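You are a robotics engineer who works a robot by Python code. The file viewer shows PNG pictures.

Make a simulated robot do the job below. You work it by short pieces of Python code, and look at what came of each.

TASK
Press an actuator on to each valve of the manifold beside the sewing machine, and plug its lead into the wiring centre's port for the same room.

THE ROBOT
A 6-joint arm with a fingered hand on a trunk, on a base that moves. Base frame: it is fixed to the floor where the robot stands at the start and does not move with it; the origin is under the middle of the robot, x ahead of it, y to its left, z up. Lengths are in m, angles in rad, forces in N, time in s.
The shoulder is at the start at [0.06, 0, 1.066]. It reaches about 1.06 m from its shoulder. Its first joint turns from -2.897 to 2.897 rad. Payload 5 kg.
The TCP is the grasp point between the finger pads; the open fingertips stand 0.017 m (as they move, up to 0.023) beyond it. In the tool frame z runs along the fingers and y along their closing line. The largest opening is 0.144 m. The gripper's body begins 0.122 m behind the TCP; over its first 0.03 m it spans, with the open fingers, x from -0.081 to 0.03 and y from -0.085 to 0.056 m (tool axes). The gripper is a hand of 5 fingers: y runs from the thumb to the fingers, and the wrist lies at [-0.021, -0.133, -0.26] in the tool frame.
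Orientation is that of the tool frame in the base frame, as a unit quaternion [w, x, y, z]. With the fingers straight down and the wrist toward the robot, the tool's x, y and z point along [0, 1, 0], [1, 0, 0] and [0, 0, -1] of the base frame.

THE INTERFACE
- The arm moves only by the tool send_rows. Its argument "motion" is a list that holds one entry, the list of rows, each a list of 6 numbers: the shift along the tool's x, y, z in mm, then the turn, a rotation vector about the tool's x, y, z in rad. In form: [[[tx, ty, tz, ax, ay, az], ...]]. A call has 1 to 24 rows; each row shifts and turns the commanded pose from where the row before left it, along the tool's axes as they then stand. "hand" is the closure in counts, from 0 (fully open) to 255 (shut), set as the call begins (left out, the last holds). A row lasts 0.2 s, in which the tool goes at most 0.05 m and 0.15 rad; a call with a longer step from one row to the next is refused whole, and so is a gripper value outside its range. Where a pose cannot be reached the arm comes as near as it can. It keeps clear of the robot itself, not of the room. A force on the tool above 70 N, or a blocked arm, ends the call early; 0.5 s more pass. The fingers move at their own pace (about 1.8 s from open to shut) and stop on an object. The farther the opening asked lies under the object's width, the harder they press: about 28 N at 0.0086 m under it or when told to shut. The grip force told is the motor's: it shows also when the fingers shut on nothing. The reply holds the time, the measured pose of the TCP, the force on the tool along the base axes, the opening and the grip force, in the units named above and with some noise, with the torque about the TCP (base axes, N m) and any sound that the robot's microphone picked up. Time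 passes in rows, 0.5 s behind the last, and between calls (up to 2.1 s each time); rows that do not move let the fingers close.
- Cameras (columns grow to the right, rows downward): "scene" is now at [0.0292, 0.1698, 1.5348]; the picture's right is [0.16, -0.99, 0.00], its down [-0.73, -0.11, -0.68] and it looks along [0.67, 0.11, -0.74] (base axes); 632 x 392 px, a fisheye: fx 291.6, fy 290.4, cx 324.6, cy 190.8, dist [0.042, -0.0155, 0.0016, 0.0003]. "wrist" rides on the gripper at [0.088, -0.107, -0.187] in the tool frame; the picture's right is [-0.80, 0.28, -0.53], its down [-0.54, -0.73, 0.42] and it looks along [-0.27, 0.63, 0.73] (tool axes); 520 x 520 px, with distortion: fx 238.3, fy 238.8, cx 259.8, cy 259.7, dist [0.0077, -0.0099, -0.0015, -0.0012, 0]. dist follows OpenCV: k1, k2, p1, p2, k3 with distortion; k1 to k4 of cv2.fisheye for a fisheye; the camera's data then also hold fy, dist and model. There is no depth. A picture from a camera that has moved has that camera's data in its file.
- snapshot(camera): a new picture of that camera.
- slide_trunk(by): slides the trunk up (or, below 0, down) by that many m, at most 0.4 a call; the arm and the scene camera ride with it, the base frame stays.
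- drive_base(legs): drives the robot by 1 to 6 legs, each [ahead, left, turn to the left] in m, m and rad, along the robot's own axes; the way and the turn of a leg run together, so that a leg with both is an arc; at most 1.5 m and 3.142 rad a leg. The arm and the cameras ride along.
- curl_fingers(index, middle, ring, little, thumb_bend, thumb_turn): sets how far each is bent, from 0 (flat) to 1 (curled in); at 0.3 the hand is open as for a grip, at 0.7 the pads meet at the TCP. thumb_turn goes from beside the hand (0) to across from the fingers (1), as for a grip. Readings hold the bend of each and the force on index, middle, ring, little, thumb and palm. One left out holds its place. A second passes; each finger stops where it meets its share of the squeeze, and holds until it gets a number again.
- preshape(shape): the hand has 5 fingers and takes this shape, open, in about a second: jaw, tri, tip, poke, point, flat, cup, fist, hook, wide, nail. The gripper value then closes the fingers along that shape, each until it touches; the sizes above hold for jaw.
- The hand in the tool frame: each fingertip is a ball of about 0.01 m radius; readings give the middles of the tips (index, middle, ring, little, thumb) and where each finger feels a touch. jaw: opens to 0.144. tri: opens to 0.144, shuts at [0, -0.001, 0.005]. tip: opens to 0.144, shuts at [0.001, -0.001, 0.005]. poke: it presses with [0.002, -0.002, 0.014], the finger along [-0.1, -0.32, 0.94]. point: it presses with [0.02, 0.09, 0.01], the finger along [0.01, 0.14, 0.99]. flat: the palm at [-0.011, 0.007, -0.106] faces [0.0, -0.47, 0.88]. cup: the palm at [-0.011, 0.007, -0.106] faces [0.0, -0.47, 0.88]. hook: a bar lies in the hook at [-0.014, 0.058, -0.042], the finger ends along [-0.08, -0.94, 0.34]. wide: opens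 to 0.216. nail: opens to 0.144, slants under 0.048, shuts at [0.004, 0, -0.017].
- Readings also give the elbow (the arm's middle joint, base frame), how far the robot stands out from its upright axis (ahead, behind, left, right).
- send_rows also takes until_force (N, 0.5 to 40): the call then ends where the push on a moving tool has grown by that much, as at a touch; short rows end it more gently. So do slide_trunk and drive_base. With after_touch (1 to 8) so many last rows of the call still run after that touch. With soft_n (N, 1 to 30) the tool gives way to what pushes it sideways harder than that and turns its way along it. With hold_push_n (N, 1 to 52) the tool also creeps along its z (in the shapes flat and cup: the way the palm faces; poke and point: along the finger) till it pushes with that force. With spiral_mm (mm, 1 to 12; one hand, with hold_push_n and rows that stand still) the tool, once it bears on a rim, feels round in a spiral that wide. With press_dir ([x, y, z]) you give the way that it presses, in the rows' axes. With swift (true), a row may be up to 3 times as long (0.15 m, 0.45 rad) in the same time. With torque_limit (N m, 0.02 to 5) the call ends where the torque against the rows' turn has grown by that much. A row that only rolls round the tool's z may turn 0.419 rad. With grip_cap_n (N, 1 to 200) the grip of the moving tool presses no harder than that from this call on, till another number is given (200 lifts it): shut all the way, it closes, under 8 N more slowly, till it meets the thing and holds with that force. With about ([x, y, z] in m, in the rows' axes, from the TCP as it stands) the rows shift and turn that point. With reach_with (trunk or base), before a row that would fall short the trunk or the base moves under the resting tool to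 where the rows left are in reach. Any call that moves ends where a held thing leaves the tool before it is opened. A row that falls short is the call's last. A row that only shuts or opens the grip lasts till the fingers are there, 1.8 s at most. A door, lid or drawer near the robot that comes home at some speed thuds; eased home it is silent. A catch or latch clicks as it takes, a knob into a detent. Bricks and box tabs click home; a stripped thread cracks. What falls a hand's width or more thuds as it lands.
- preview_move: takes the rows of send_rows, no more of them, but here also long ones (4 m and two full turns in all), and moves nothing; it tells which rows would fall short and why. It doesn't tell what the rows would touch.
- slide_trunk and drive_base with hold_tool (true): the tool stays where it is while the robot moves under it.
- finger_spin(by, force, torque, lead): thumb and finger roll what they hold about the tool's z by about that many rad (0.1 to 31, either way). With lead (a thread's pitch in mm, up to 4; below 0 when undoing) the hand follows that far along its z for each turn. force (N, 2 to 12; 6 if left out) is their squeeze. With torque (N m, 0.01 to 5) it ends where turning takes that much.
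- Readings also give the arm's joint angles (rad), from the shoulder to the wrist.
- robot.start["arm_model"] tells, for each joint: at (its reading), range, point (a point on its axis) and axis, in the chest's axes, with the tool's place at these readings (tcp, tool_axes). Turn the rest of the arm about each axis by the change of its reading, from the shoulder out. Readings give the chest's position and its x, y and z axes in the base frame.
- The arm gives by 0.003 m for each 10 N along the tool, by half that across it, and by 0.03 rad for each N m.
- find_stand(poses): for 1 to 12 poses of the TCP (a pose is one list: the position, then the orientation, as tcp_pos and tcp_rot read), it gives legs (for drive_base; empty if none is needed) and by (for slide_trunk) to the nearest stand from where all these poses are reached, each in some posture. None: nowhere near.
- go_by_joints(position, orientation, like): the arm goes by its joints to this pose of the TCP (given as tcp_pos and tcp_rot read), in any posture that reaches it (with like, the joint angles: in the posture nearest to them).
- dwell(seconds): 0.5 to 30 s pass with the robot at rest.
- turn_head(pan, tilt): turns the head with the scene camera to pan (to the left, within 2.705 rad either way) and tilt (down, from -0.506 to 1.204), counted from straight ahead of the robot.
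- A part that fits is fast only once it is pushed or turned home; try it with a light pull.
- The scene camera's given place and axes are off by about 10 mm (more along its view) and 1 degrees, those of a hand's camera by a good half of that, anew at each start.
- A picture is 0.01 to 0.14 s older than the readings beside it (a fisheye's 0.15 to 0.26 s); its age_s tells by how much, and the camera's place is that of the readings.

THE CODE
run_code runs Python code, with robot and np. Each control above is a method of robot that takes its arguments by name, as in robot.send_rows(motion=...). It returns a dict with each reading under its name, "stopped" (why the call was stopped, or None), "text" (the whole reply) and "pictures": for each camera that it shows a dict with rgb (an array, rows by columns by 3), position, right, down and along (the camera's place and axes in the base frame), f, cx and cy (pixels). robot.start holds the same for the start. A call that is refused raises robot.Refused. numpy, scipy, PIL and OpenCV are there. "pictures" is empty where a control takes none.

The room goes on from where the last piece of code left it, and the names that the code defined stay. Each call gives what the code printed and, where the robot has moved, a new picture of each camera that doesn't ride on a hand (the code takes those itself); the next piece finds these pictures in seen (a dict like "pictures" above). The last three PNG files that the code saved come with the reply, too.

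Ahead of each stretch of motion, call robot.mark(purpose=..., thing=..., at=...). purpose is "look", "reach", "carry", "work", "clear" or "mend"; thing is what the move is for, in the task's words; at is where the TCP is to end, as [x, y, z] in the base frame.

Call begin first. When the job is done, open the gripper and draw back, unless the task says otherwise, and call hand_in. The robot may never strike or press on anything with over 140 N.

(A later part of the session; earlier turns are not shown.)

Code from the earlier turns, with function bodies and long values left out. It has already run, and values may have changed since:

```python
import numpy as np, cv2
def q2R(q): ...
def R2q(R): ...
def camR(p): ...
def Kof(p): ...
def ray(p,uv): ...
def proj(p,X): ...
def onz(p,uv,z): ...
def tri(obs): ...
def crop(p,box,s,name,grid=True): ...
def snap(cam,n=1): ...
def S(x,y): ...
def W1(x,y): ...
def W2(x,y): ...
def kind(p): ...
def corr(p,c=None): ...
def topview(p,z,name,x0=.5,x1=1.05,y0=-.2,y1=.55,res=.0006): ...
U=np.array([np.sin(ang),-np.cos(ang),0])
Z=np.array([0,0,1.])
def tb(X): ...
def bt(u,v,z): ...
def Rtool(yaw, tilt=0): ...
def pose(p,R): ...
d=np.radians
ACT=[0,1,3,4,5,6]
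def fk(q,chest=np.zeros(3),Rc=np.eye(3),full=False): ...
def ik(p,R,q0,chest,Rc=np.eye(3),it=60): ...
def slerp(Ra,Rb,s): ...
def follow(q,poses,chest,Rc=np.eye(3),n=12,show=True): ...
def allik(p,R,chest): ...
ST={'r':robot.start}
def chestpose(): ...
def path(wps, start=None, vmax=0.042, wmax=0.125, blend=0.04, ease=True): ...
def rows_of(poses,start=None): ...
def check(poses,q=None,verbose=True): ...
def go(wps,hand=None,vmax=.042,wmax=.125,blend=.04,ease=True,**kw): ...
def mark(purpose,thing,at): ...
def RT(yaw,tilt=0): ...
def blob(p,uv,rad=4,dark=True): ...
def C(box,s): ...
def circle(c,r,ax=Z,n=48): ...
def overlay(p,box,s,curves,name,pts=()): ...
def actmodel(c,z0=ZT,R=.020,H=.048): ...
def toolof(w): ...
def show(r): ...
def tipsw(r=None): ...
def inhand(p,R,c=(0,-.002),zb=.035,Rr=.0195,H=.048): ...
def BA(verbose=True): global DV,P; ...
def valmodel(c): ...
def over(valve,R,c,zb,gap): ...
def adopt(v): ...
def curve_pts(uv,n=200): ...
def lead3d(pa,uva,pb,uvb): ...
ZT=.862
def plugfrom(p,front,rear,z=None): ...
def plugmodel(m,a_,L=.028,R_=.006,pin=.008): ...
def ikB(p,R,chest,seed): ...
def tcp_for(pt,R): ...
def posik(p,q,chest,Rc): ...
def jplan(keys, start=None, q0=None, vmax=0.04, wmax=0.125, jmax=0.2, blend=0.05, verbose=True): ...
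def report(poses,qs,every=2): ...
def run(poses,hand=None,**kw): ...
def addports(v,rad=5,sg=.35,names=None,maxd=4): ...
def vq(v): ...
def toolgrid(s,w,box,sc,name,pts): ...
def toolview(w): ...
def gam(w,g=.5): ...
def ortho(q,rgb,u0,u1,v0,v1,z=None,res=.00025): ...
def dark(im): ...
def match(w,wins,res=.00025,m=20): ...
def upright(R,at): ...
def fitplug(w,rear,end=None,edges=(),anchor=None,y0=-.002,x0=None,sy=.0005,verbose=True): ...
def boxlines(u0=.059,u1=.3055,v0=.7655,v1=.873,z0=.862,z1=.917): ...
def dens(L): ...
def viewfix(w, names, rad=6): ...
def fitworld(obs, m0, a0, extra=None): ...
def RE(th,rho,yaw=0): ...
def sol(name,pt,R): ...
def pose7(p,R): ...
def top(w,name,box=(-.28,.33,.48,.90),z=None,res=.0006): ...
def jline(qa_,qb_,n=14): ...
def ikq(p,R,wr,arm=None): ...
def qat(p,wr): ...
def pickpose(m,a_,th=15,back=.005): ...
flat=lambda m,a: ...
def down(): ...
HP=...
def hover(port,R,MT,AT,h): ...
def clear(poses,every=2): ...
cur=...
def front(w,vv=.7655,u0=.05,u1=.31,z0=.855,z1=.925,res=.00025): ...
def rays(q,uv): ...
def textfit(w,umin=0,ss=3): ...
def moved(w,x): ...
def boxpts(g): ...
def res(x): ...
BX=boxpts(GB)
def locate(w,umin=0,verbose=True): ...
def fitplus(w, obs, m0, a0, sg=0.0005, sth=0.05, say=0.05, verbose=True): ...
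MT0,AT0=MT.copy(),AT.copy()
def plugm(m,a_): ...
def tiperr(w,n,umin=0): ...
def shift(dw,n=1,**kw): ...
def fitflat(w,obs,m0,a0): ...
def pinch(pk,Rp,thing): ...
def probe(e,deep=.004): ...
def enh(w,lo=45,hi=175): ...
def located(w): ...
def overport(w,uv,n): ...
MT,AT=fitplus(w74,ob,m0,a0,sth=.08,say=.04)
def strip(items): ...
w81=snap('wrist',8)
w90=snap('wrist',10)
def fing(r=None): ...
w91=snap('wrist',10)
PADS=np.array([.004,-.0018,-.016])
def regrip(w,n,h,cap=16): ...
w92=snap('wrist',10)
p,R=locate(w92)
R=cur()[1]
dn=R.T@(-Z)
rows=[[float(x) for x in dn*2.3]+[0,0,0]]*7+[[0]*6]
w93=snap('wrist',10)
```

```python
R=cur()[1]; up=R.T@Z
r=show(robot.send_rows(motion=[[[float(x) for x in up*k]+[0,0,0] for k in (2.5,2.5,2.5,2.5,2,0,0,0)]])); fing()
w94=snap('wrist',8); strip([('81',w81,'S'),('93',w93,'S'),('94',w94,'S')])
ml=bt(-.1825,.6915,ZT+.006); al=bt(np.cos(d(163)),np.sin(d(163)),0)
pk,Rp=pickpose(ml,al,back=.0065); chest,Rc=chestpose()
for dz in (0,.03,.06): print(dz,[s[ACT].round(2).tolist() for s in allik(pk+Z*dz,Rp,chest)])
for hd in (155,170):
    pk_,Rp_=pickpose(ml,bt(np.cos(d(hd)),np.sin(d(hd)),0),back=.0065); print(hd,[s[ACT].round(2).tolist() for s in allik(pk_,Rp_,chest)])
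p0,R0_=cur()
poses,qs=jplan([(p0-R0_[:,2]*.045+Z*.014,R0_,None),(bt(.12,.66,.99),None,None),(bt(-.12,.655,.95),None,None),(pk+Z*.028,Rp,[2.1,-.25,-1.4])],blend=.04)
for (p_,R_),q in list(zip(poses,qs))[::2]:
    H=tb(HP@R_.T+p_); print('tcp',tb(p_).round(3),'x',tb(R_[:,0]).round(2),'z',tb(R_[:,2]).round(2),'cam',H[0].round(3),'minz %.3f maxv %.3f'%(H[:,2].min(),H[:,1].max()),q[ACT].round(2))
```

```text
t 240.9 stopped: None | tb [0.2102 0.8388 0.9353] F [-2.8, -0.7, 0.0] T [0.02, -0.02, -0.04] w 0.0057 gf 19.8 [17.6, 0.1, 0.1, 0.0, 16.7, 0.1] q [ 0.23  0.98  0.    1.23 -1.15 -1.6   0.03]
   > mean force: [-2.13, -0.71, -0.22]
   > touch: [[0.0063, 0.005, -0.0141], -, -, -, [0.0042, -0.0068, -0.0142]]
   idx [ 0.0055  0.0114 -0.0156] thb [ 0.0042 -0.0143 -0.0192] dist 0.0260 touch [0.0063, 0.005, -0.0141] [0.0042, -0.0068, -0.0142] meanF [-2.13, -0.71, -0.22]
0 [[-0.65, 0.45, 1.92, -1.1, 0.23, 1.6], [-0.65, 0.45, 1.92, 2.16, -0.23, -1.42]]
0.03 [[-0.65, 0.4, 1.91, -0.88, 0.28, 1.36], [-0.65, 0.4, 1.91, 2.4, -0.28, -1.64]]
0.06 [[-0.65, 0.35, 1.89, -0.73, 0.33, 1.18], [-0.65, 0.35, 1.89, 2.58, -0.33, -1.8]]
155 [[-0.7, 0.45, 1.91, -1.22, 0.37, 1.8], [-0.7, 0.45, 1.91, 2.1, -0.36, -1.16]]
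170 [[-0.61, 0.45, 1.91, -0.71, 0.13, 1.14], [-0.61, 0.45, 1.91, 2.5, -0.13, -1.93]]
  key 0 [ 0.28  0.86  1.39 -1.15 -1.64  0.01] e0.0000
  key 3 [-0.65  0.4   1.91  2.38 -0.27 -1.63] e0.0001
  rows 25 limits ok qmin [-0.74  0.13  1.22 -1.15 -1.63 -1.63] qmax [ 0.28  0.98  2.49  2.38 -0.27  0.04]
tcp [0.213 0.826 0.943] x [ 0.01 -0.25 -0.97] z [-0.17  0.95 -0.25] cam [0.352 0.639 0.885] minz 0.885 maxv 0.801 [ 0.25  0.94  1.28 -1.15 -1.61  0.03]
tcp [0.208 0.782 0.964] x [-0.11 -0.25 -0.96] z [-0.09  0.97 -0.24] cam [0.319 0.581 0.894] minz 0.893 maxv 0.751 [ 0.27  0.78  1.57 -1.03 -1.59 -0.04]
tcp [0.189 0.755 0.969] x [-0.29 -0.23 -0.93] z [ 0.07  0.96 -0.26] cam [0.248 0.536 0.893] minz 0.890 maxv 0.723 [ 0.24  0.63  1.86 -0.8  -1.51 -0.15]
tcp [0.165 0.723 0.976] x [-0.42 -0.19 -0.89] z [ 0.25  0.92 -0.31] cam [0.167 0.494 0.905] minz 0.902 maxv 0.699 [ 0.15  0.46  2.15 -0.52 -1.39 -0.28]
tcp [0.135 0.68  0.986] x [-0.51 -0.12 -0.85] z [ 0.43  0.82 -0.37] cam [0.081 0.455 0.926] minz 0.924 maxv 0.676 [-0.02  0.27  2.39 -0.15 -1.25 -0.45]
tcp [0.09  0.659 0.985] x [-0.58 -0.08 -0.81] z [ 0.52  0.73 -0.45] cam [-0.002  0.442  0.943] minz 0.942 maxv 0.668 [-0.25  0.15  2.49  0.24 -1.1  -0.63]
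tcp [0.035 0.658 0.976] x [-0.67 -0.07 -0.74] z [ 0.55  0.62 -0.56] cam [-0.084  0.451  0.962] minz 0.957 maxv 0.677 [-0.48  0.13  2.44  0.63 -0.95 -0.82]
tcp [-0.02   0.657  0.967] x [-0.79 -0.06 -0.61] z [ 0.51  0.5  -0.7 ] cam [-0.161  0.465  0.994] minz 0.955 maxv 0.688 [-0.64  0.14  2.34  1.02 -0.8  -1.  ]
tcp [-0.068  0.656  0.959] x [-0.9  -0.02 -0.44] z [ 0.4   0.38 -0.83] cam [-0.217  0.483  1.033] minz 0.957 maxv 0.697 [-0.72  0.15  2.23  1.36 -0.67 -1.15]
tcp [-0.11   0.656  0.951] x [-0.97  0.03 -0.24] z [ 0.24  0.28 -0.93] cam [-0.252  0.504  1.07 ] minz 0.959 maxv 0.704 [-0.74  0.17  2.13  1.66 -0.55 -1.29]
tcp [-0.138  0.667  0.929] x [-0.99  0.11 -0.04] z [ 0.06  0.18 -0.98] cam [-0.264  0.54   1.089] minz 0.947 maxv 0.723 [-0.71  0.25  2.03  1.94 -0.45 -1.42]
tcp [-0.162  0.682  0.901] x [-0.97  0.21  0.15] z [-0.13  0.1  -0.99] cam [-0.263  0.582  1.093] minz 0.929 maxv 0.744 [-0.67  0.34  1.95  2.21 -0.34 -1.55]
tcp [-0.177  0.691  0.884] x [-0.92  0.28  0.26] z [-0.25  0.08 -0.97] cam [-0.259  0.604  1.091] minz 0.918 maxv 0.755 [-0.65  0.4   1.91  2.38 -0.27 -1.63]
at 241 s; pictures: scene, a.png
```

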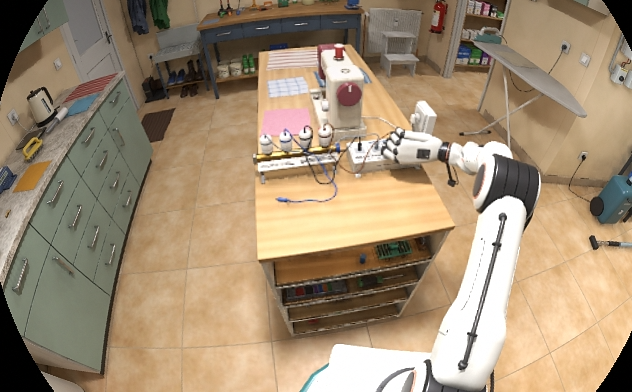

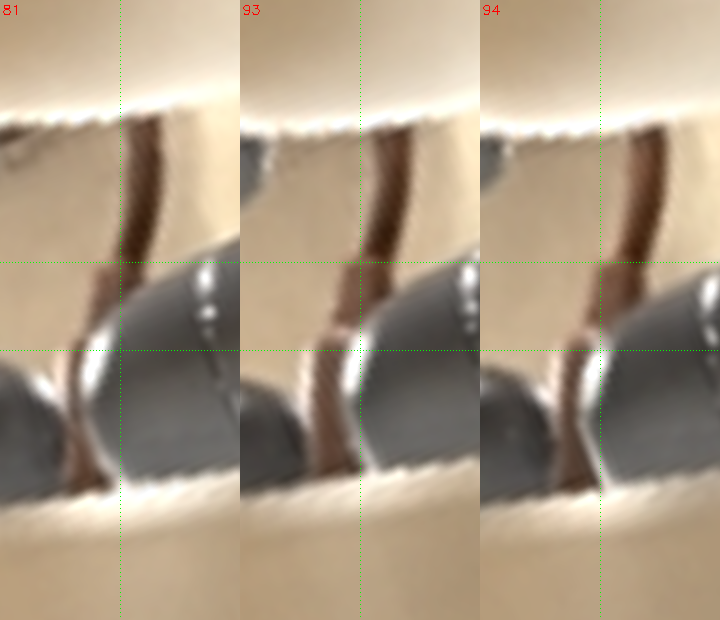

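```python
R=cur()[1]; up=R.T@Z
r=show(robot.send_rows(motion=[[[float(x) for x in up*k]+[0,0,0] for k in (2.6,0,0)]])); fing()
w95=snap('wrist',8); strip([('81',w81,'S'),('94',w94,'S'),('95',w95,'S')])
ok=r['mean force'][2]<-2.5 and 'heard' not in r['text']; print(ok)
if ok:
    p0,R0_=cur(); mark('clear','plug of the brown lead',p0-R0_[:,2]*.05+Z*.016)
    r=show(robot.send_rows(motion=[[[0]*6]],hand=210))
    p0,R0_=cur()
    poses,qs=jplan([(p0-R0_[:,2]*.05+Z*.016,R0_,None),(bt(.13,.685,1.01),None,None),(bt(-.11,.665,.965),None,None),(pk+Z*.028,Rp,[2.1,-.25,-1.4])],blend=.04,jmax=.23)
    print(len(poses),robot.preview_move(motion=[rows_of(poses)[:24]])['text'][:200])
    print(min(tb(HP@R_.T+p_)[:,2].min() for p_,R_ in poses[2:]))
```

```text
t 241.7 stopped: None | tb [0.2093 0.8379 0.9358] F [-1.6, -0.5, -0.8] T [-0.02, -0.07, 0.02] w 0.0053 gf 20.3 [16.9, 0.1, 0.1, 0.0, 16.4, 0.0] q [ 0.23  0.98  0.    1.23 -1.15 -1.6   0.03]
   > mean force: [-2.19, -1.2, -0.34]
   > touch: [[0.0066, 0.0052, -0.0137], -, -, -, [0.0053, -0.0072, -0.0147]]
   idx [ 0.0059  0.0111 -0.0161] thb [ 0.0055 -0.0153 -0.0186] dist 0.0265 touch [0.0066, 0.0052, -0.0137] [0.0053, -0.0072, -0.0147] meanF [-2.19, -1.2, -0.34]
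False
at 242 s; pictures: scene, a.png
```

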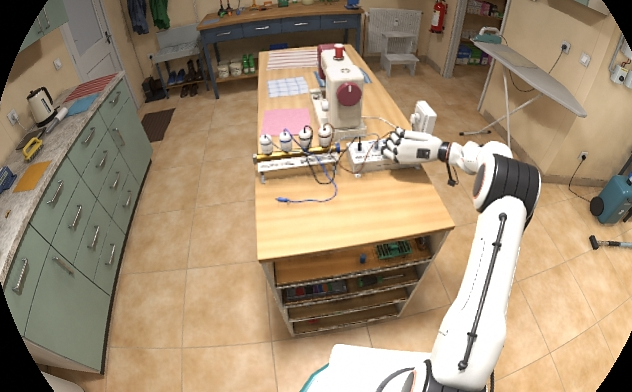

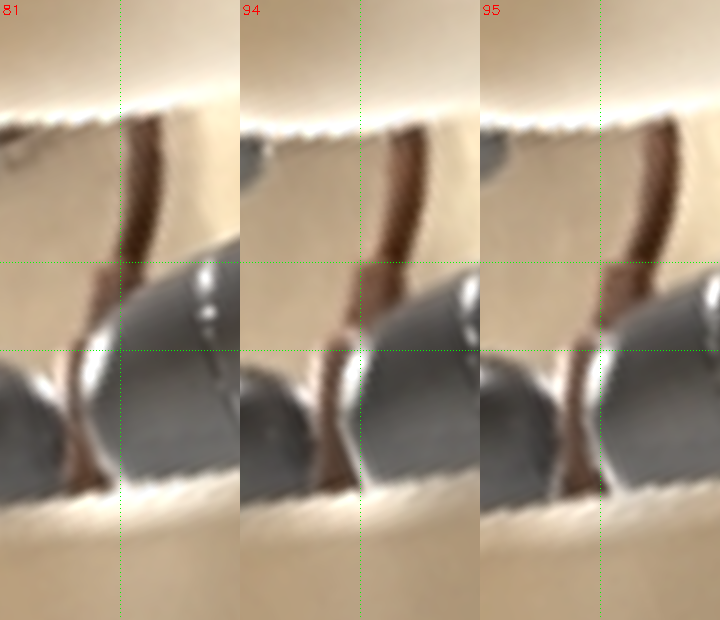

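```python
R=cur()[1]; up=R.T@Z
r=show(robot.send_rows(motion=[[[float(x) for x in up*2.5+R.T@np.array([-1.2,-.4,0])]+[0,0,0]]+[[0]*6]*2])); fing()
w95=snap('wrist',8); strip([('81',w81,'S'),('94',w94,'S'),('95',w95,'S')])
```

```text
t 242.4 stopped: None | tb [0.2094 0.8385 0.9389] F [-1.3, -0.9, -4.6] T [0.03, -0.11, -0.01] w 0.0044 gf 19.9 [16.3, 0.0, 0.0, 0.1, 16.4, 0.0] q [ 0.23  0.97  0.    1.24 -1.15 -1.6   0.03]
   > mean force: [-0.7, -0.38, -4.35]
   > touch: [[0.005, 0.004, -0.0122], -, -, -, [0.006, -0.0077, -0.012]]
   idx [ 0.0058  0.01   -0.0154] thb [ 0.007  -0.0148 -0.0175] dist 0.0249 touch [0.005, 0.004, -0.0122] [0.006, -0.0077, -0.012] meanF [-0.7, -0.38, -4.35]
at 242 s; pictures: scene, a.png
```

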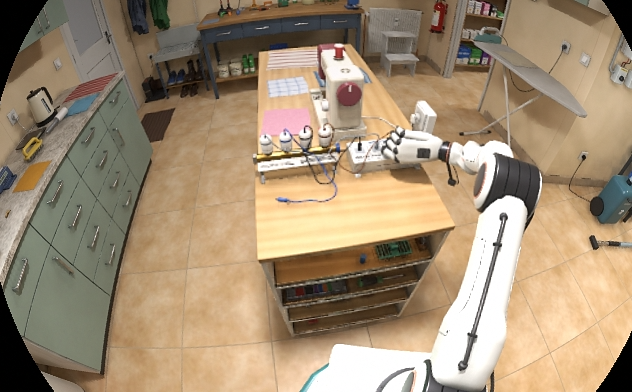

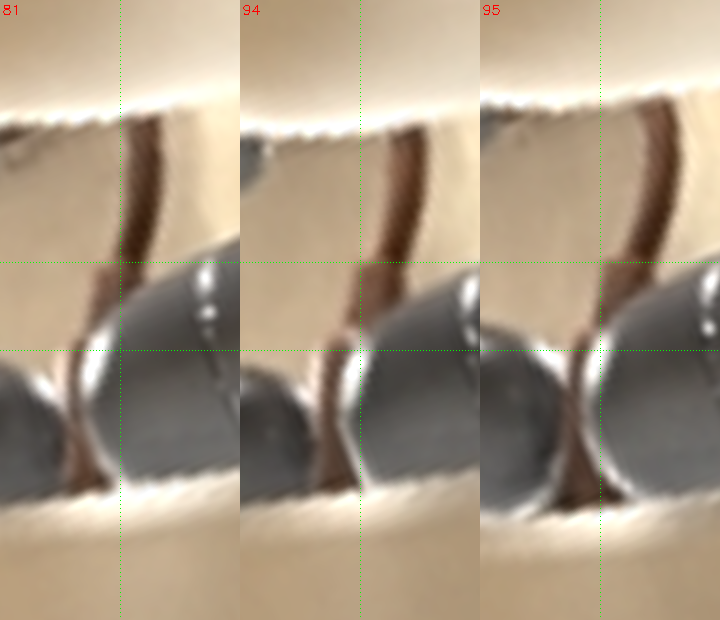

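```python
p0,R0_=cur(); mark('clear','plug of the brown lead',p0-R0_[:,2]*.05+Z*.016)
r=show(robot.send_rows(motion=[[[0]*6]],hand=210))
w96=snap('wrist',8); strip([('91',w91,'S'),('95',w95,'S'),('96',w96,'S')])
p0,R0_=cur()
poses,qs=jplan([(p0-R0_[:,2]*.05+Z*.016,R0_,None),(bt(.13,.685,1.01),None,None),(bt(-.11,.665,.965),None,None),(pk+Z*.028,Rp,[2.1,-.25,-1.4])],blend=.04,jmax=.23)
pv=robot.preview_move(motion=[rows_of(poses)[:24]])['text']; print(len(poses),pv[:200])
print(min(tb(HP@R_.T+p_)[:,2].min() for p_,R_ in poses[2:]))
```

```text
t 244.5 stopped: None | tb [0.2091 0.8387 0.9381] F [-0.7, -0.5, -0.1] T [0.0, -0.01, 0.02] w 0.0263 gf 0.1 [0.0, 0.1, 0.0, 0.0, 0.0, 0.1] q [ 0.23  0.97  0.    1.23 -1.15 -1.6   0.04]
   > mean force: [-0.71, 0.01, -1.17]
  key 0 [ 0.28  0.84  1.4  -1.15 -1.65  0.02] e0.0001
  key 3 [-0.65  0.4   1.91  2.38 -0.27 -1.62] e0.0001
  rows 24 limits ok qmin [-0.74  0.14  1.23 -1.15 -1.64 -1.62] qmax [ 0.28  0.98  2.43  2.38 -0.27  0.04]
24 every row is in reach
fingertips at the last pose, as now bent (base frame): [[0.615, 0.4, 0.901], [0.586, 0.37, 0.946], [0.583, 0.346, 0.952], [0.583, 0.328, 0.957], [0.567, 0.399, 0.903]]
0.8979
at 245 s; pictures: scene, a.png
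```

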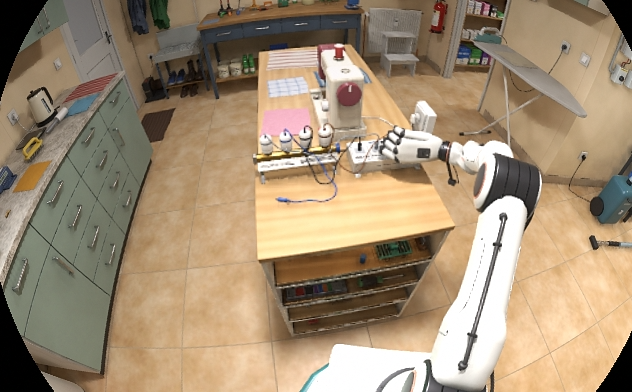

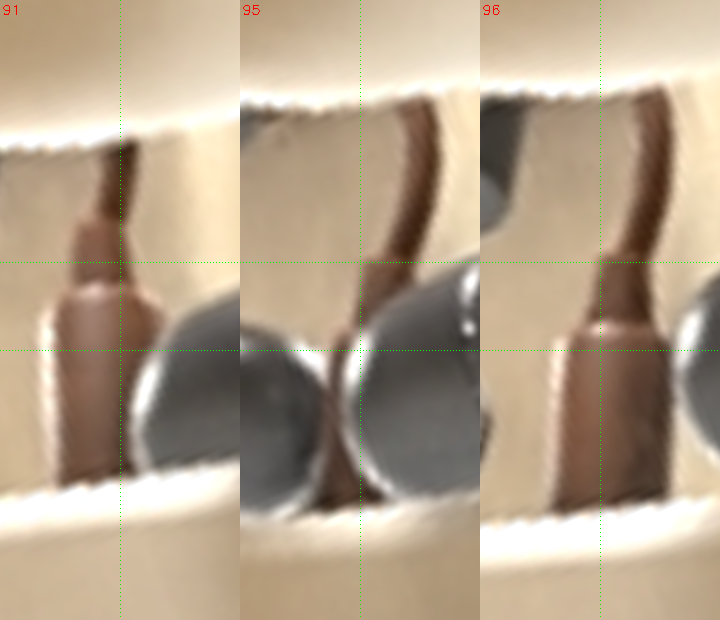

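```python
mark('reach','plug of the blue lead',pk)
r=run(poses)
w97=snap('wrist',5); overlay(w97,(215,255,325,365),9,plugm(ml,al),'a.png'); crop(w97,(0,0,520,520),2,'b.png'); s97=snap('scene',6); crop(s97,(250,100,450,210),5,'c.png')
```

```text
t 249.9 stopped: None | tb [-0.1773  0.6909  0.8849] F [0.6, 0.7, -0.6] T [0.03, -0.01, -0.01] w 0.0263 gf 0.1 [0.0, 0.1, 0.1, 0.0, 0.1, 0.1] q [-0.65  0.4   0.    1.9   2.38 -0.28 -1.62]
   err mm [-0.5  0.4  1.3] rad [-0.003 -0.004 -0.001]
at 250 s; pictures: scene, a.png, b.png, c.png
```

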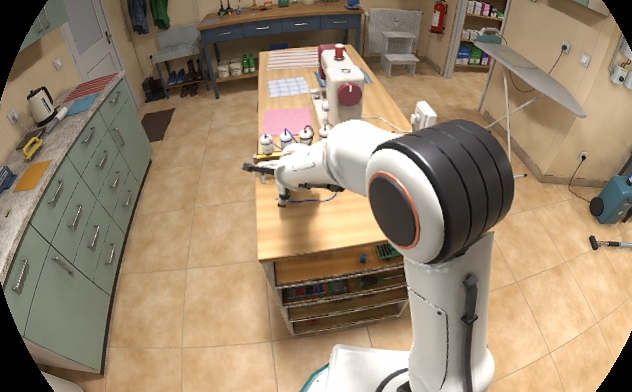

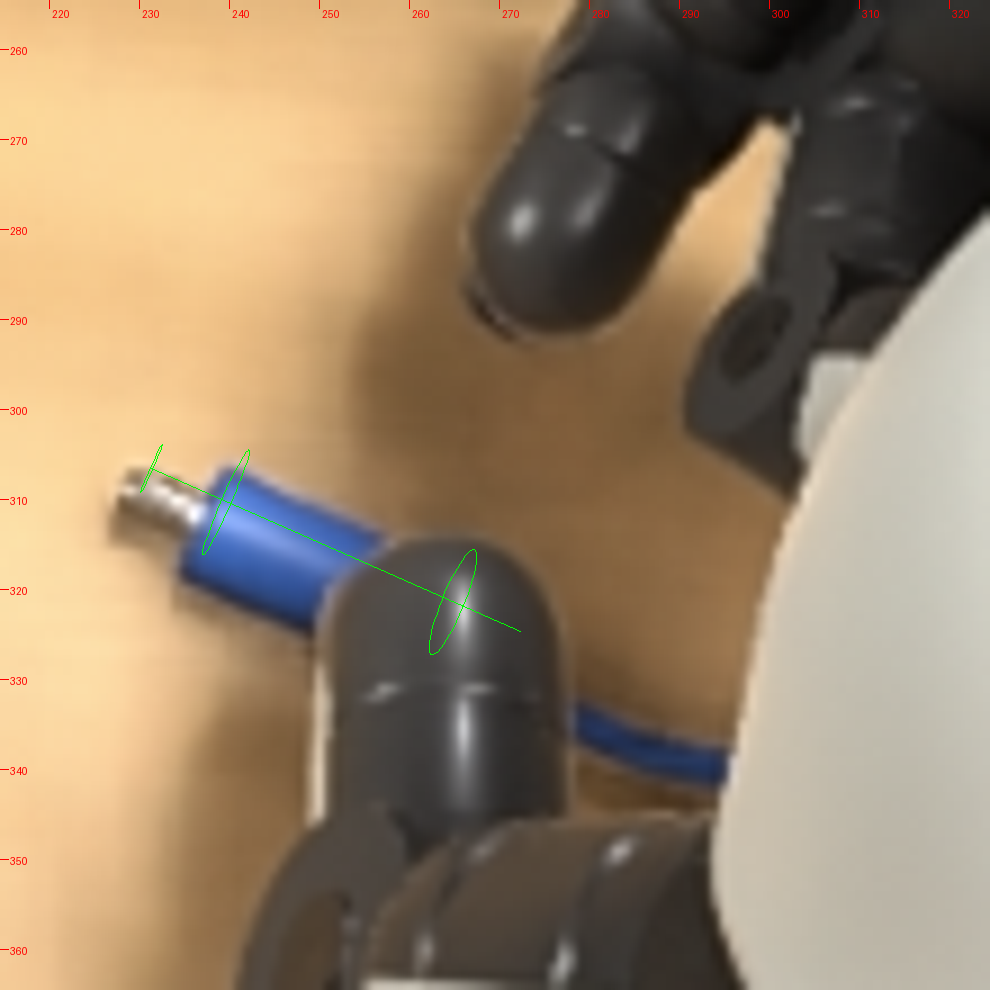

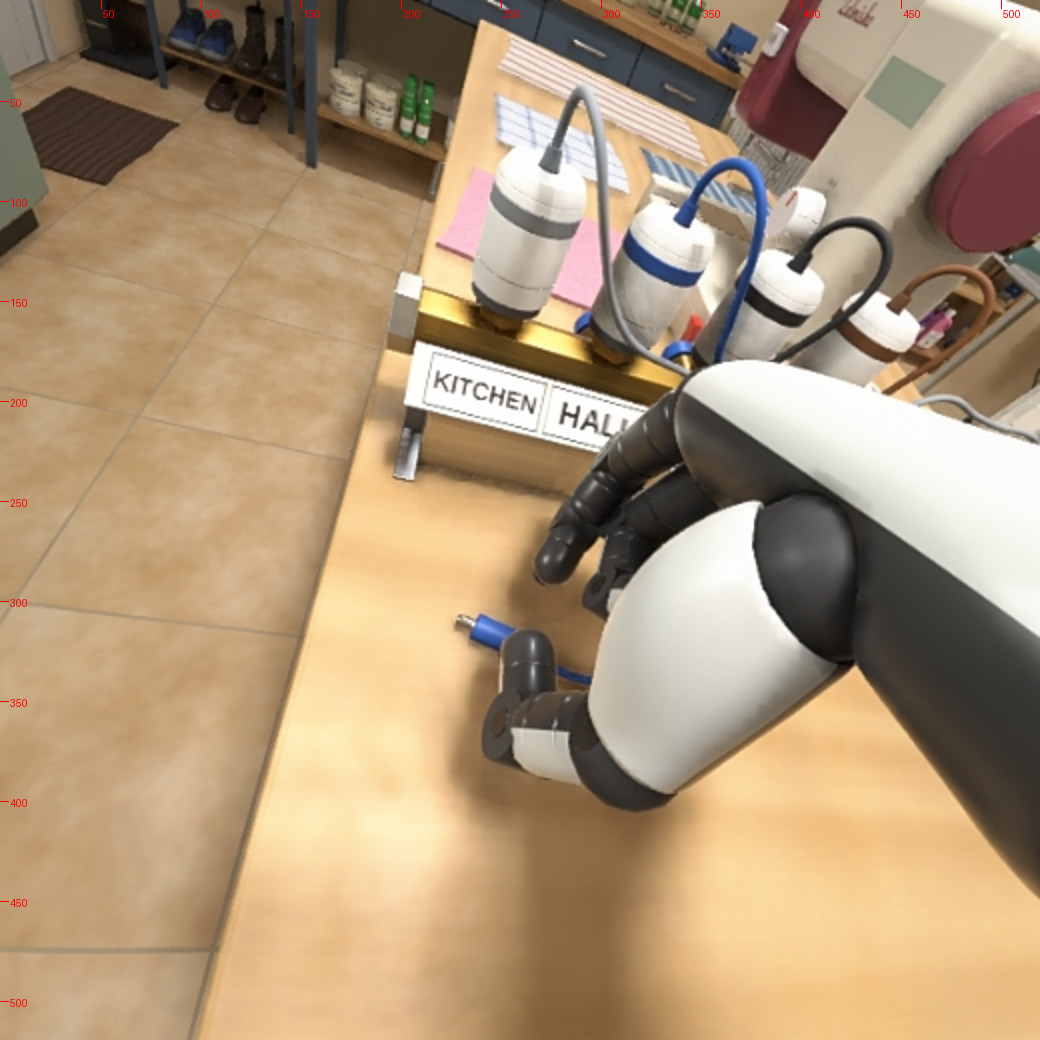

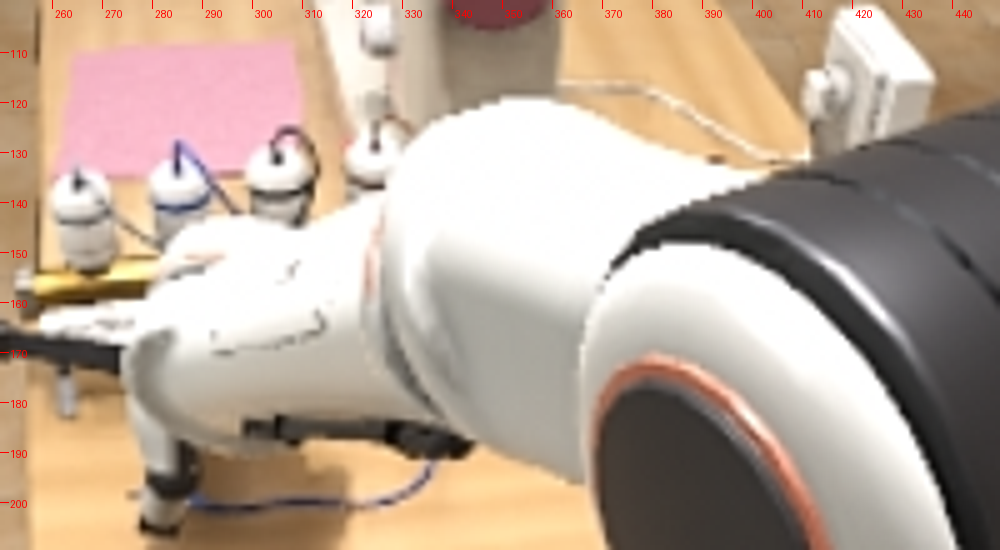

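```python
c=C((215,255,325,365),9)
ml,al=fitflat(w97,[('front',c(203,520)),('tip',c(122,487)),('edge',c(385,540)),('edge',c(310,632)),('edge',c(228,465)),('edge',c(178,575))],ml,al)
pk,Rp=pickpose(ml,al,back=.0065); print(tb(pk)); check([(pk+Z*.014,Rp),(pk,Rp)])
w98=pinch(pk,Rp,'plug of the blue lead'); overlay(toolview(w98),(215,255,325,365),9,plugm(MT0,AT0),'a.png')
```

```text
mid [-0.1852  0.689   0.868 ] heading 162.7 [-0.7 -0.1  0.9 -0.3  0.1  0.4  1.5  0.8]
[-0.1795  0.6888  0.8556]
rows 2 ik err 0.0001 jump 0.13 [-0.66  0.45  0.    1.92  2.14 -0.24 -1.38]
t 251.3 stopped: None | tb [-0.1793  0.6881  0.863 ] F [0.0, -0.6, -0.1] T [0.03, -0.02, -0.02] w 0.0263 gf 0.0 [0.0, 0.1, 0.0, 0.0, 0.0, 0.0] q [-0.65  0.43  0.    1.92  2.18 -0.24 -1.44]
t 252.7 stopped: stopped in row 4: the force on the tool changed by as much as was asked; the commanded pose now lies on the row's line, as far along as the tool got | tb [-0.1797  0.6871  0.8543] F [0.4, 0.8, 1.7] T [-0.02, -0.03, -0.01] w 0.0261 gf 0.1 [0.5, 0.0, 0.0, 0.1, 0.4, 0.0] q [-0.66  0.45  0.    1.93  2.12 -0.23 -1.37]
   > touch: [[-0.0035, 0.016, -0.0071], -, -, -, [-0.0023, -0.0162, -0.0068]]
   > stopped in row 4: the force on the tool changed by as much as was asked; the commanded pose now lies on the row's line, as far along as the tool got
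   idx [ 0.0028  0.0231 -0.0161] thb [ 0.0034 -0.0237 -0.0184] dist 0.0469 touch [-0.0035, 0.016, -0.0071] [-0.0023, -0.0162, -0.0068] meanF None
at 253 s; pictures: scene, a.png
```

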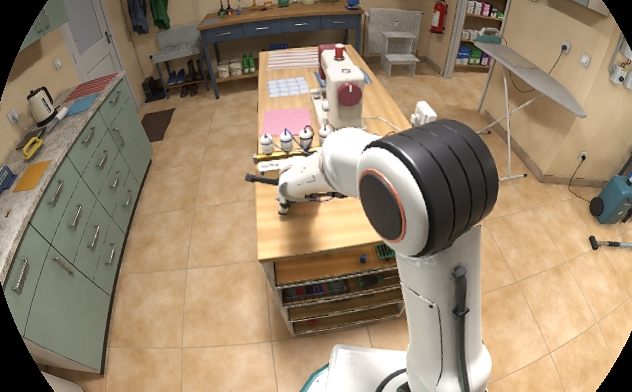

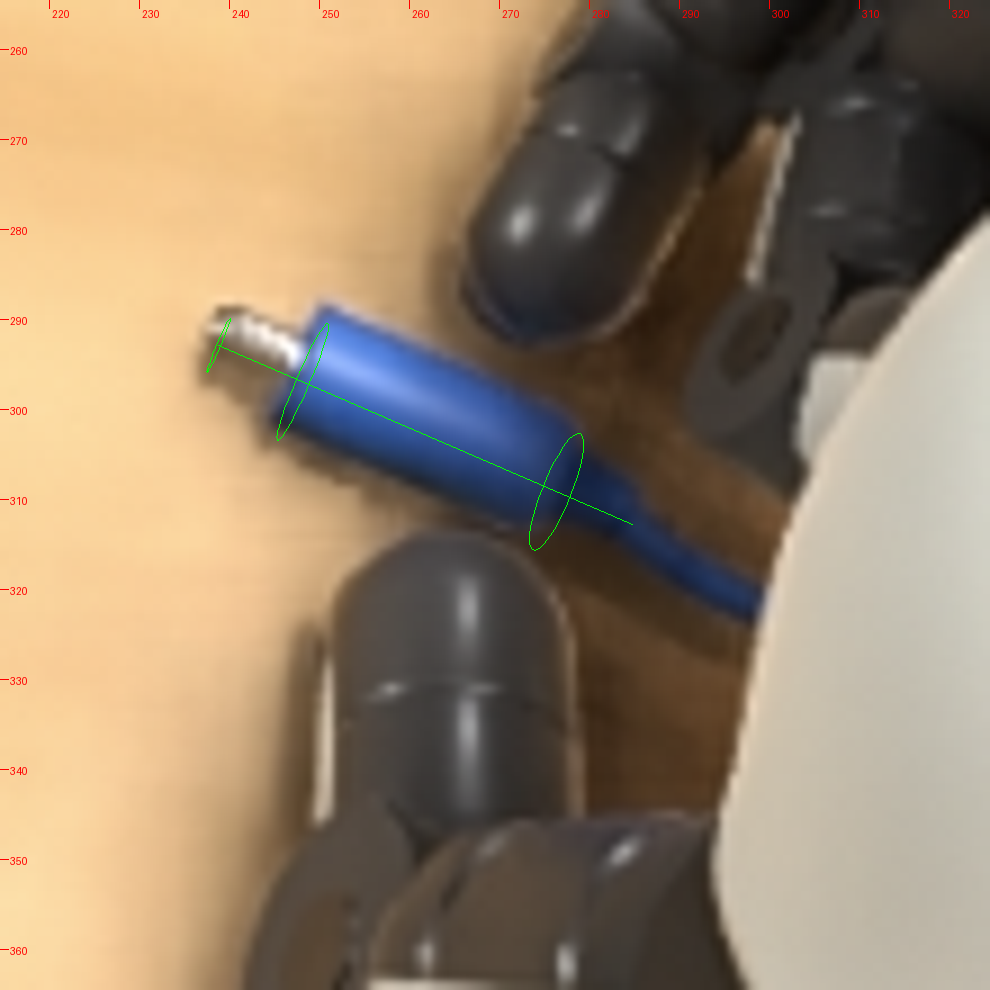

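```python
dn=np.array(down())
r=show(robot.send_rows(motion=[[[float(x) for x in dn*1.5]+[0,0,0]]+[[0]*6]*7],hand=255,grip_cap_n=6)); fing()
w99=snap('wrist',6); overlay(toolview(w99),(225,280,300,335),14,plugm(MT0,AT0),'a.png')
TIP=np.array([.0303,-.0034,-.0056]); p0,R0_=cur(); Ri=upright(RT(95,-75),np.array([.972,-.035,.232])); ph=BX['H']+Z*.007-Ri@TIP
first=[(p0+Z*.007,R0_),(p0+Z*.016,R0_)]
qk=check(first)
pm=ph+bt(-.06,-.075,.03)
poses2,qs2=jplan([(p0+bt(.01,-.01,.06),None,None),(bt(-.08,.655,.975),None,None),(bt(.10,.69,1.0),None,None),(pm,Ri,[-1.15,-1.5,0])],start=first[-1],q0=qk,blend=.05,jmax=.23)
poses=first+poses2; print(len(poses),robot.preview_move(motion=[rows_of(poses)[:24]])['text'][:100])
for (p_,R_),q in list(zip(poses2,qs2))[::2]+[(poses2[-1],qs2[-1])]:
    H=tb(HP@R_.T+p_); print('tip',tb(p_+R_@TIP).round(3),'dir',tb(R_@AT).round(2),'cam',H[0].round(3),'minz %.3f maxv %.3f'%(H[:,2].min(),H[:,1].max()),q[ACT].round(2))
print(ikq(ph-Z*.02,Ri,[-1.15,-1.5,0],[.28,.95,1.2]).round(2))
```

```text
t 254.8 stopped: None | tb [-0.1787  0.689   0.8544] F [-1.0, 0.6, 2.3] T [-0.04, 0.01, -0.01] w 0.0069 gf 6.1 [4.7, 0.0, 0.1, 0.0, 5.1, 0.0] q [-0.65  0.45  0.    1.92  2.11 -0.23 -1.37]
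   > mean force: [-0.29, 0.07, 2.07]
   > touch: [[0.004, 0.0039, -0.0138], -, -, -, [0.0023, -0.0074, -0.014]]
   idx [ 0.0037  0.0123 -0.0159] thb [ 0.0027 -0.0174 -0.0188] dist 0.0299 touch [0.004, 0.0039, -0.0138] [0.0023, -0.0074, -0.014] meanF [-0.29, 0.07, 2.07]
rows 2 ik err 0.0000 jump 0.08 [-0.65  0.42  0.    1.92  2.25 -0.24 -1.5 ]
  key 3 [ 0.29  0.7   1.63 -1.1  -1.58 -0.11] e0.0000
  rows 22 limits ok qmin [-0.74  0.12  1.63 -1.1  -1.58 -1.5 ] qmax [ 0.29  0.7   2.44  2.25 -0.24 -0.11]
24 every row is in reach
fingertips at the last pose, as now bent (base frame): [[0.764, 0.065, 0.98], 
tip [-0.205  0.691  0.89 ] dir [-0.97  0.24  0.02] cam [-0.264  0.595  1.08 ] minz 0.910 maxv 0.750 [-0.66  0.4   1.93  2.19 -0.26 -1.48]
tip [-0.198  0.68   0.914] dir [-0.98  0.14 -0.14] cam [-0.276  0.562  1.085] minz 0.930 maxv 0.739 [-0.71  0.33  1.98  1.96 -0.36 -1.38]
tip [-0.174  0.669  0.932] dir [-0.94  0.06 -0.33] cam [-0.271  0.527  1.073] minz 0.945 maxv 0.723 [-0.74  0.25  2.05  1.7  -0.46 -1.27]
tip [-0.142  0.658  0.947] dir [-0.86  0.01 -0.51] cam [-0.249  0.494  1.052] minz 0.955 maxv 0.706 [-0.74  0.18  2.16  1.42 -0.57 -1.16]
tip [-0.106  0.649  0.961] dir [-0.75 -0.01 -0.66] cam [-0.21   0.465  1.026] minz 0.965 maxv 0.689 [-0.72  0.12  2.28  1.13 -0.69 -1.03]
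tip [-0.056  0.655  0.964] dir [-0.61 -0.01 -0.8 ] cam [-0.149  0.455  0.989] minz 0.966 maxv 0.684 [-0.62  0.12  2.37  0.79 -0.83 -0.89]
tip [0.008 0.666 0.967] dir [-0.46  0.01 -0.89] cam [-0.059  0.454  0.957] minz 0.957 maxv 0.683 [-0.41  0.15  2.43  0.36 -1.   -0.71]
tip [0.074 0.678 0.973] dir [-0.36  0.03 -0.93] cam [0.043 0.461 0.939] minz 0.937 maxv 0.681 [-0.13  0.22  2.4  -0.09 -1.18 -0.52]
tip [0.13  0.704 0.967] dir [-0.28  0.   -0.96] cam [0.15  0.488 0.921] minz 0.918 maxv 0.691 [ 0.1   0.39  2.2  -0.52 -1.35 -0.35]
tip [0.173 0.727 0.96 ] dir [-0.17 -0.02 -0.99] cam [0.243 0.522 0.913] minz 0.910 maxv 0.706 [ 0.23  0.55  1.94 -0.83 -1.48 -0.22]
tip [0.205 0.744 0.955] dir [-0.04 -0.02 -1.  ] cam [0.316 0.556 0.918] minz 0.917 maxv 0.726 [ 0.29  0.67  1.69 -1.05 -1.56 -0.12]
tip [0.212 0.748 0.954] dir [-0.01 -0.02 -1.  ] cam [0.331 0.564 0.92 ] minz 0.920 maxv 0.731 [ 0.29  0.7   1.63 -1.1  -1.58 -0.11]
[ 0.3   1.02  0.    1.18 -1.13 -1.59  0.03]
at 255 s; pictures: scene, a.png
```

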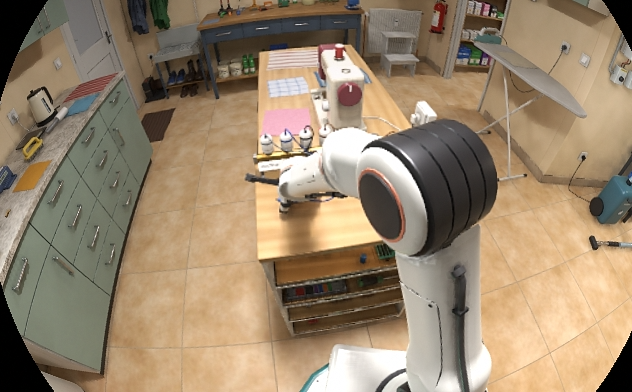

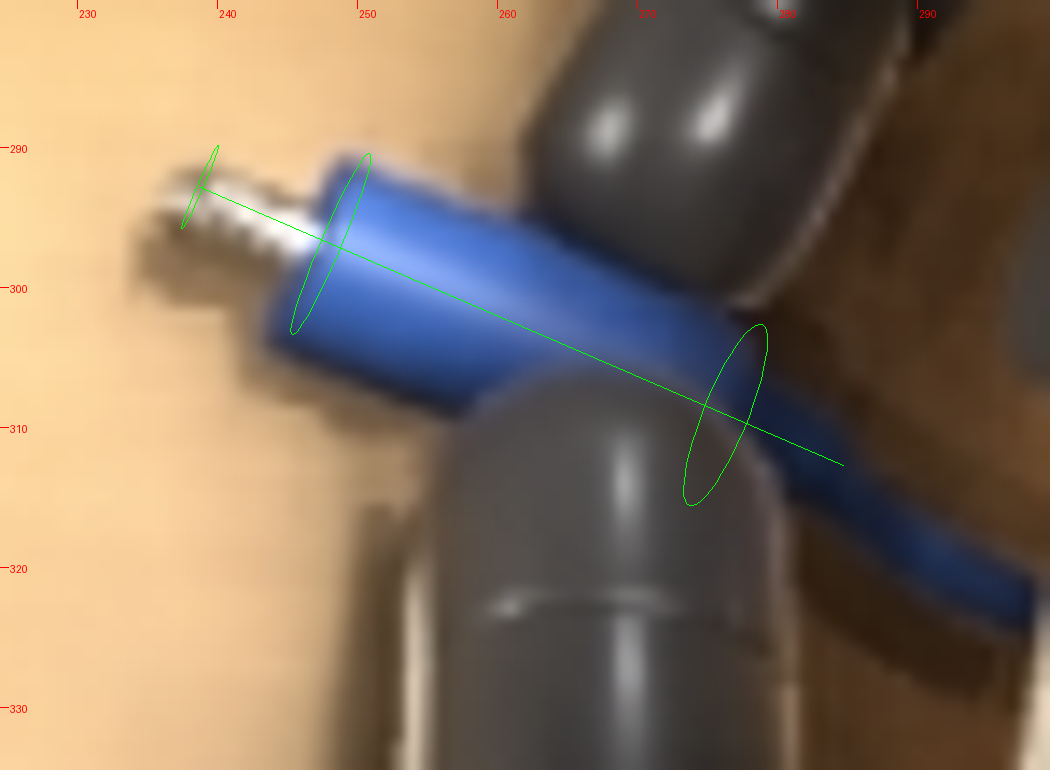

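```python
mark('carry','plug of the blue lead',ph)
r=run(poses,hand=255,grip_cap_n=7); fing()
w100=snap('wrist',8); overlay(toolview(w100),(225,280,300,335),14,plugm(MT0,AT0),'a.png'); crop(w100,(0,0,520,520),2,'b.png'); s100=snap('scene',8); crop(s100,(250,100,450,210),5,'c.png')
```

```text
t 260.8 stopped: None | tb [0.2104 0.7593 0.9818] F [0.2, -0.2, -0.5] T [0.01, -0.01, -0.02] w 0.0043 gf 3.1 [3.1, 0.1, 0.0, 0.0, 3.1, 0.0] q [ 0.29  0.69  0.    1.65 -1.09 -1.57 -0.12]
   > touch: [[0.0001, 0.005, -0.0082], -, -, -, [-0.001, -0.0074, -0.0078]]
   err mm [-0.2 -2.4 -0.9] rad [-0.001  0.003 -0.01 ]
   idx [ 0.0047  0.0115 -0.0143] thb [ 0.0029 -0.0162 -0.018 ] dist 0.0280 touch [0.0001, 0.005, -0.0082] [-0.001, -0.0074, -0.0078] meanF None
at 261 s; pictures: scene, a.png, b.png, c.png
```

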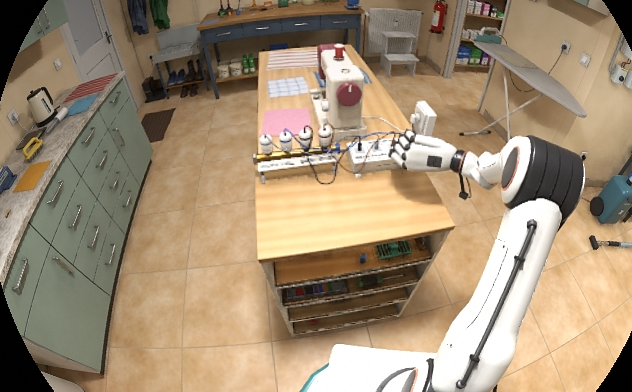

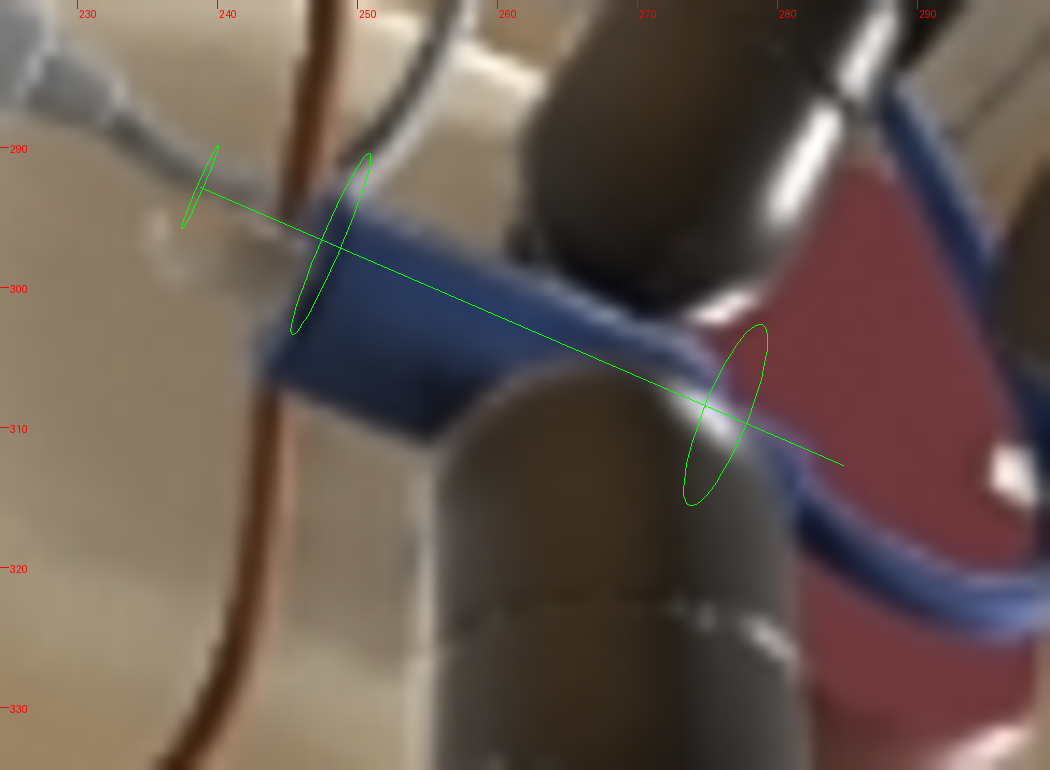

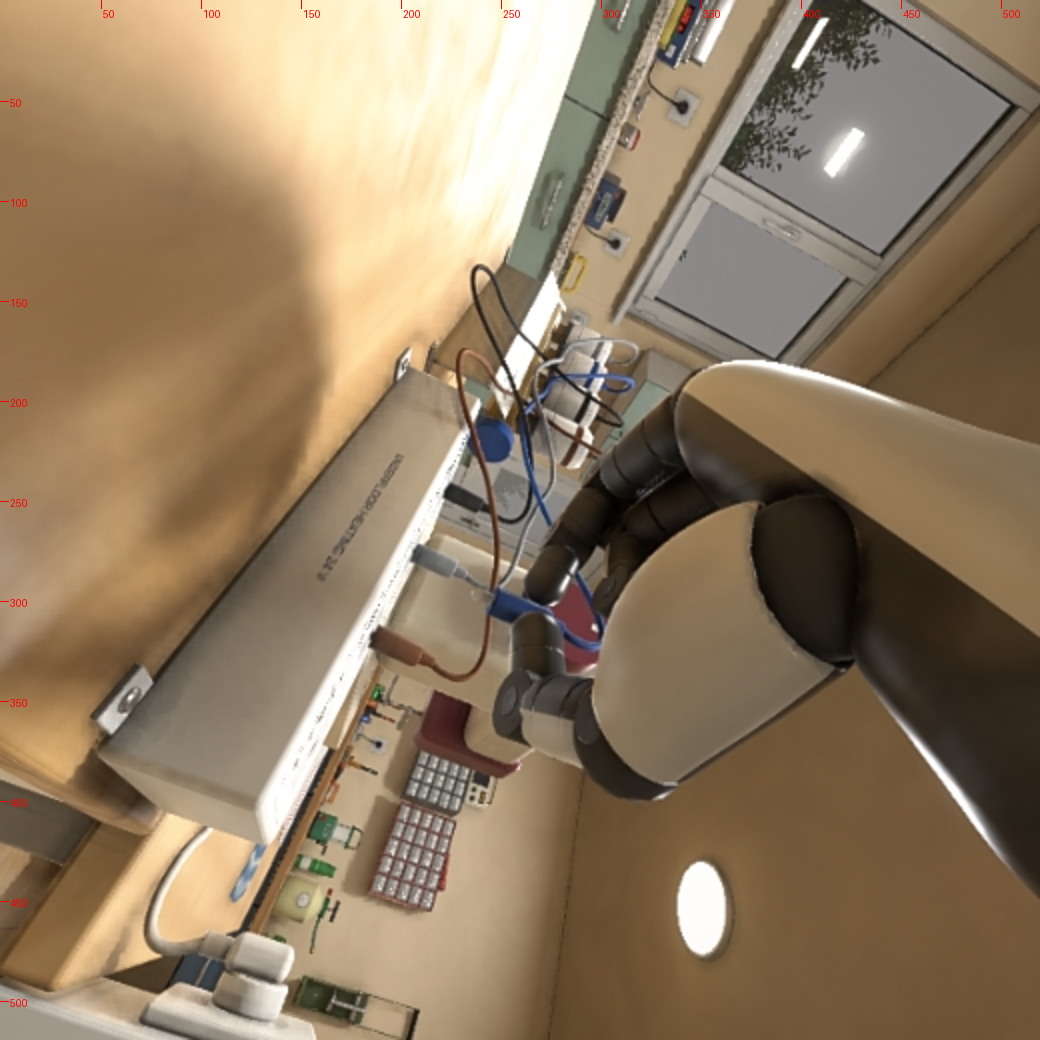

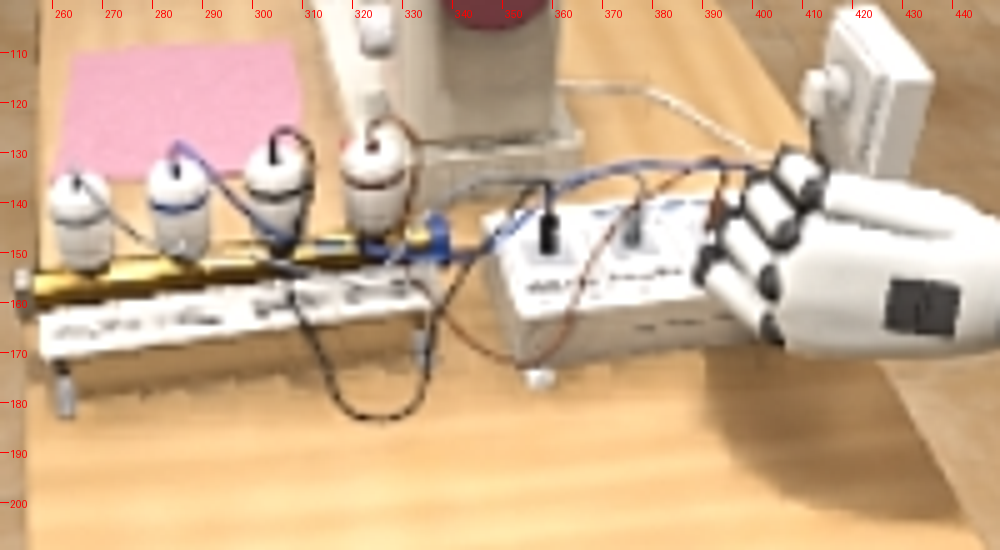

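```python
TIP=np.array([.0313,-.0036,-.0052]); ph=BX['H']+Z*.007-Ri@TIP+U*.001
r=go([(ph+bt(-.012,-.015,.012),Ri),(ph,Ri)],vmax=.018,blend=.02); fing()
w101=snap('wrist',12); overlay(toolview(enh(w101,10,200)),(228,283,293,325),16,plugm(MT0,AT0),'a.png'); crop(w101,(0,0,520,520),2,'b.png'); s101=snap('scene',8); crop(s101,(250,100,450,210),5,'c.png')
```

```text
t 262.9 stopped: None | tb [0.2665 0.8348 0.9556] F [0.2, 0.4, -0.2] T [-0.02, -0.03, 0.0] w 0.0043 gf 2.7 [3.5, 0.0, 0.1, 0.0, 3.2, 0.0] q [ 0.3   0.98  0.    1.19 -1.13 -1.59  0.06]
   > touch: [[0.0002, 0.0039, -0.0079], -, -, -, [0.0005, -0.0089, -0.0082]]
   err mm [-1.1  2.3  1.9] rad [ 0.001 -0.002  0.004]
   idx [ 0.0049  0.0115 -0.015 ] thb [ 0.0029 -0.0162 -0.018 ] dist 0.0279 touch [0.0002, 0.0039, -0.0079] [0.0005, -0.0089, -0.0082] meanF None
at 263 s; pictures: scene, a.png, b.png, c.png
```

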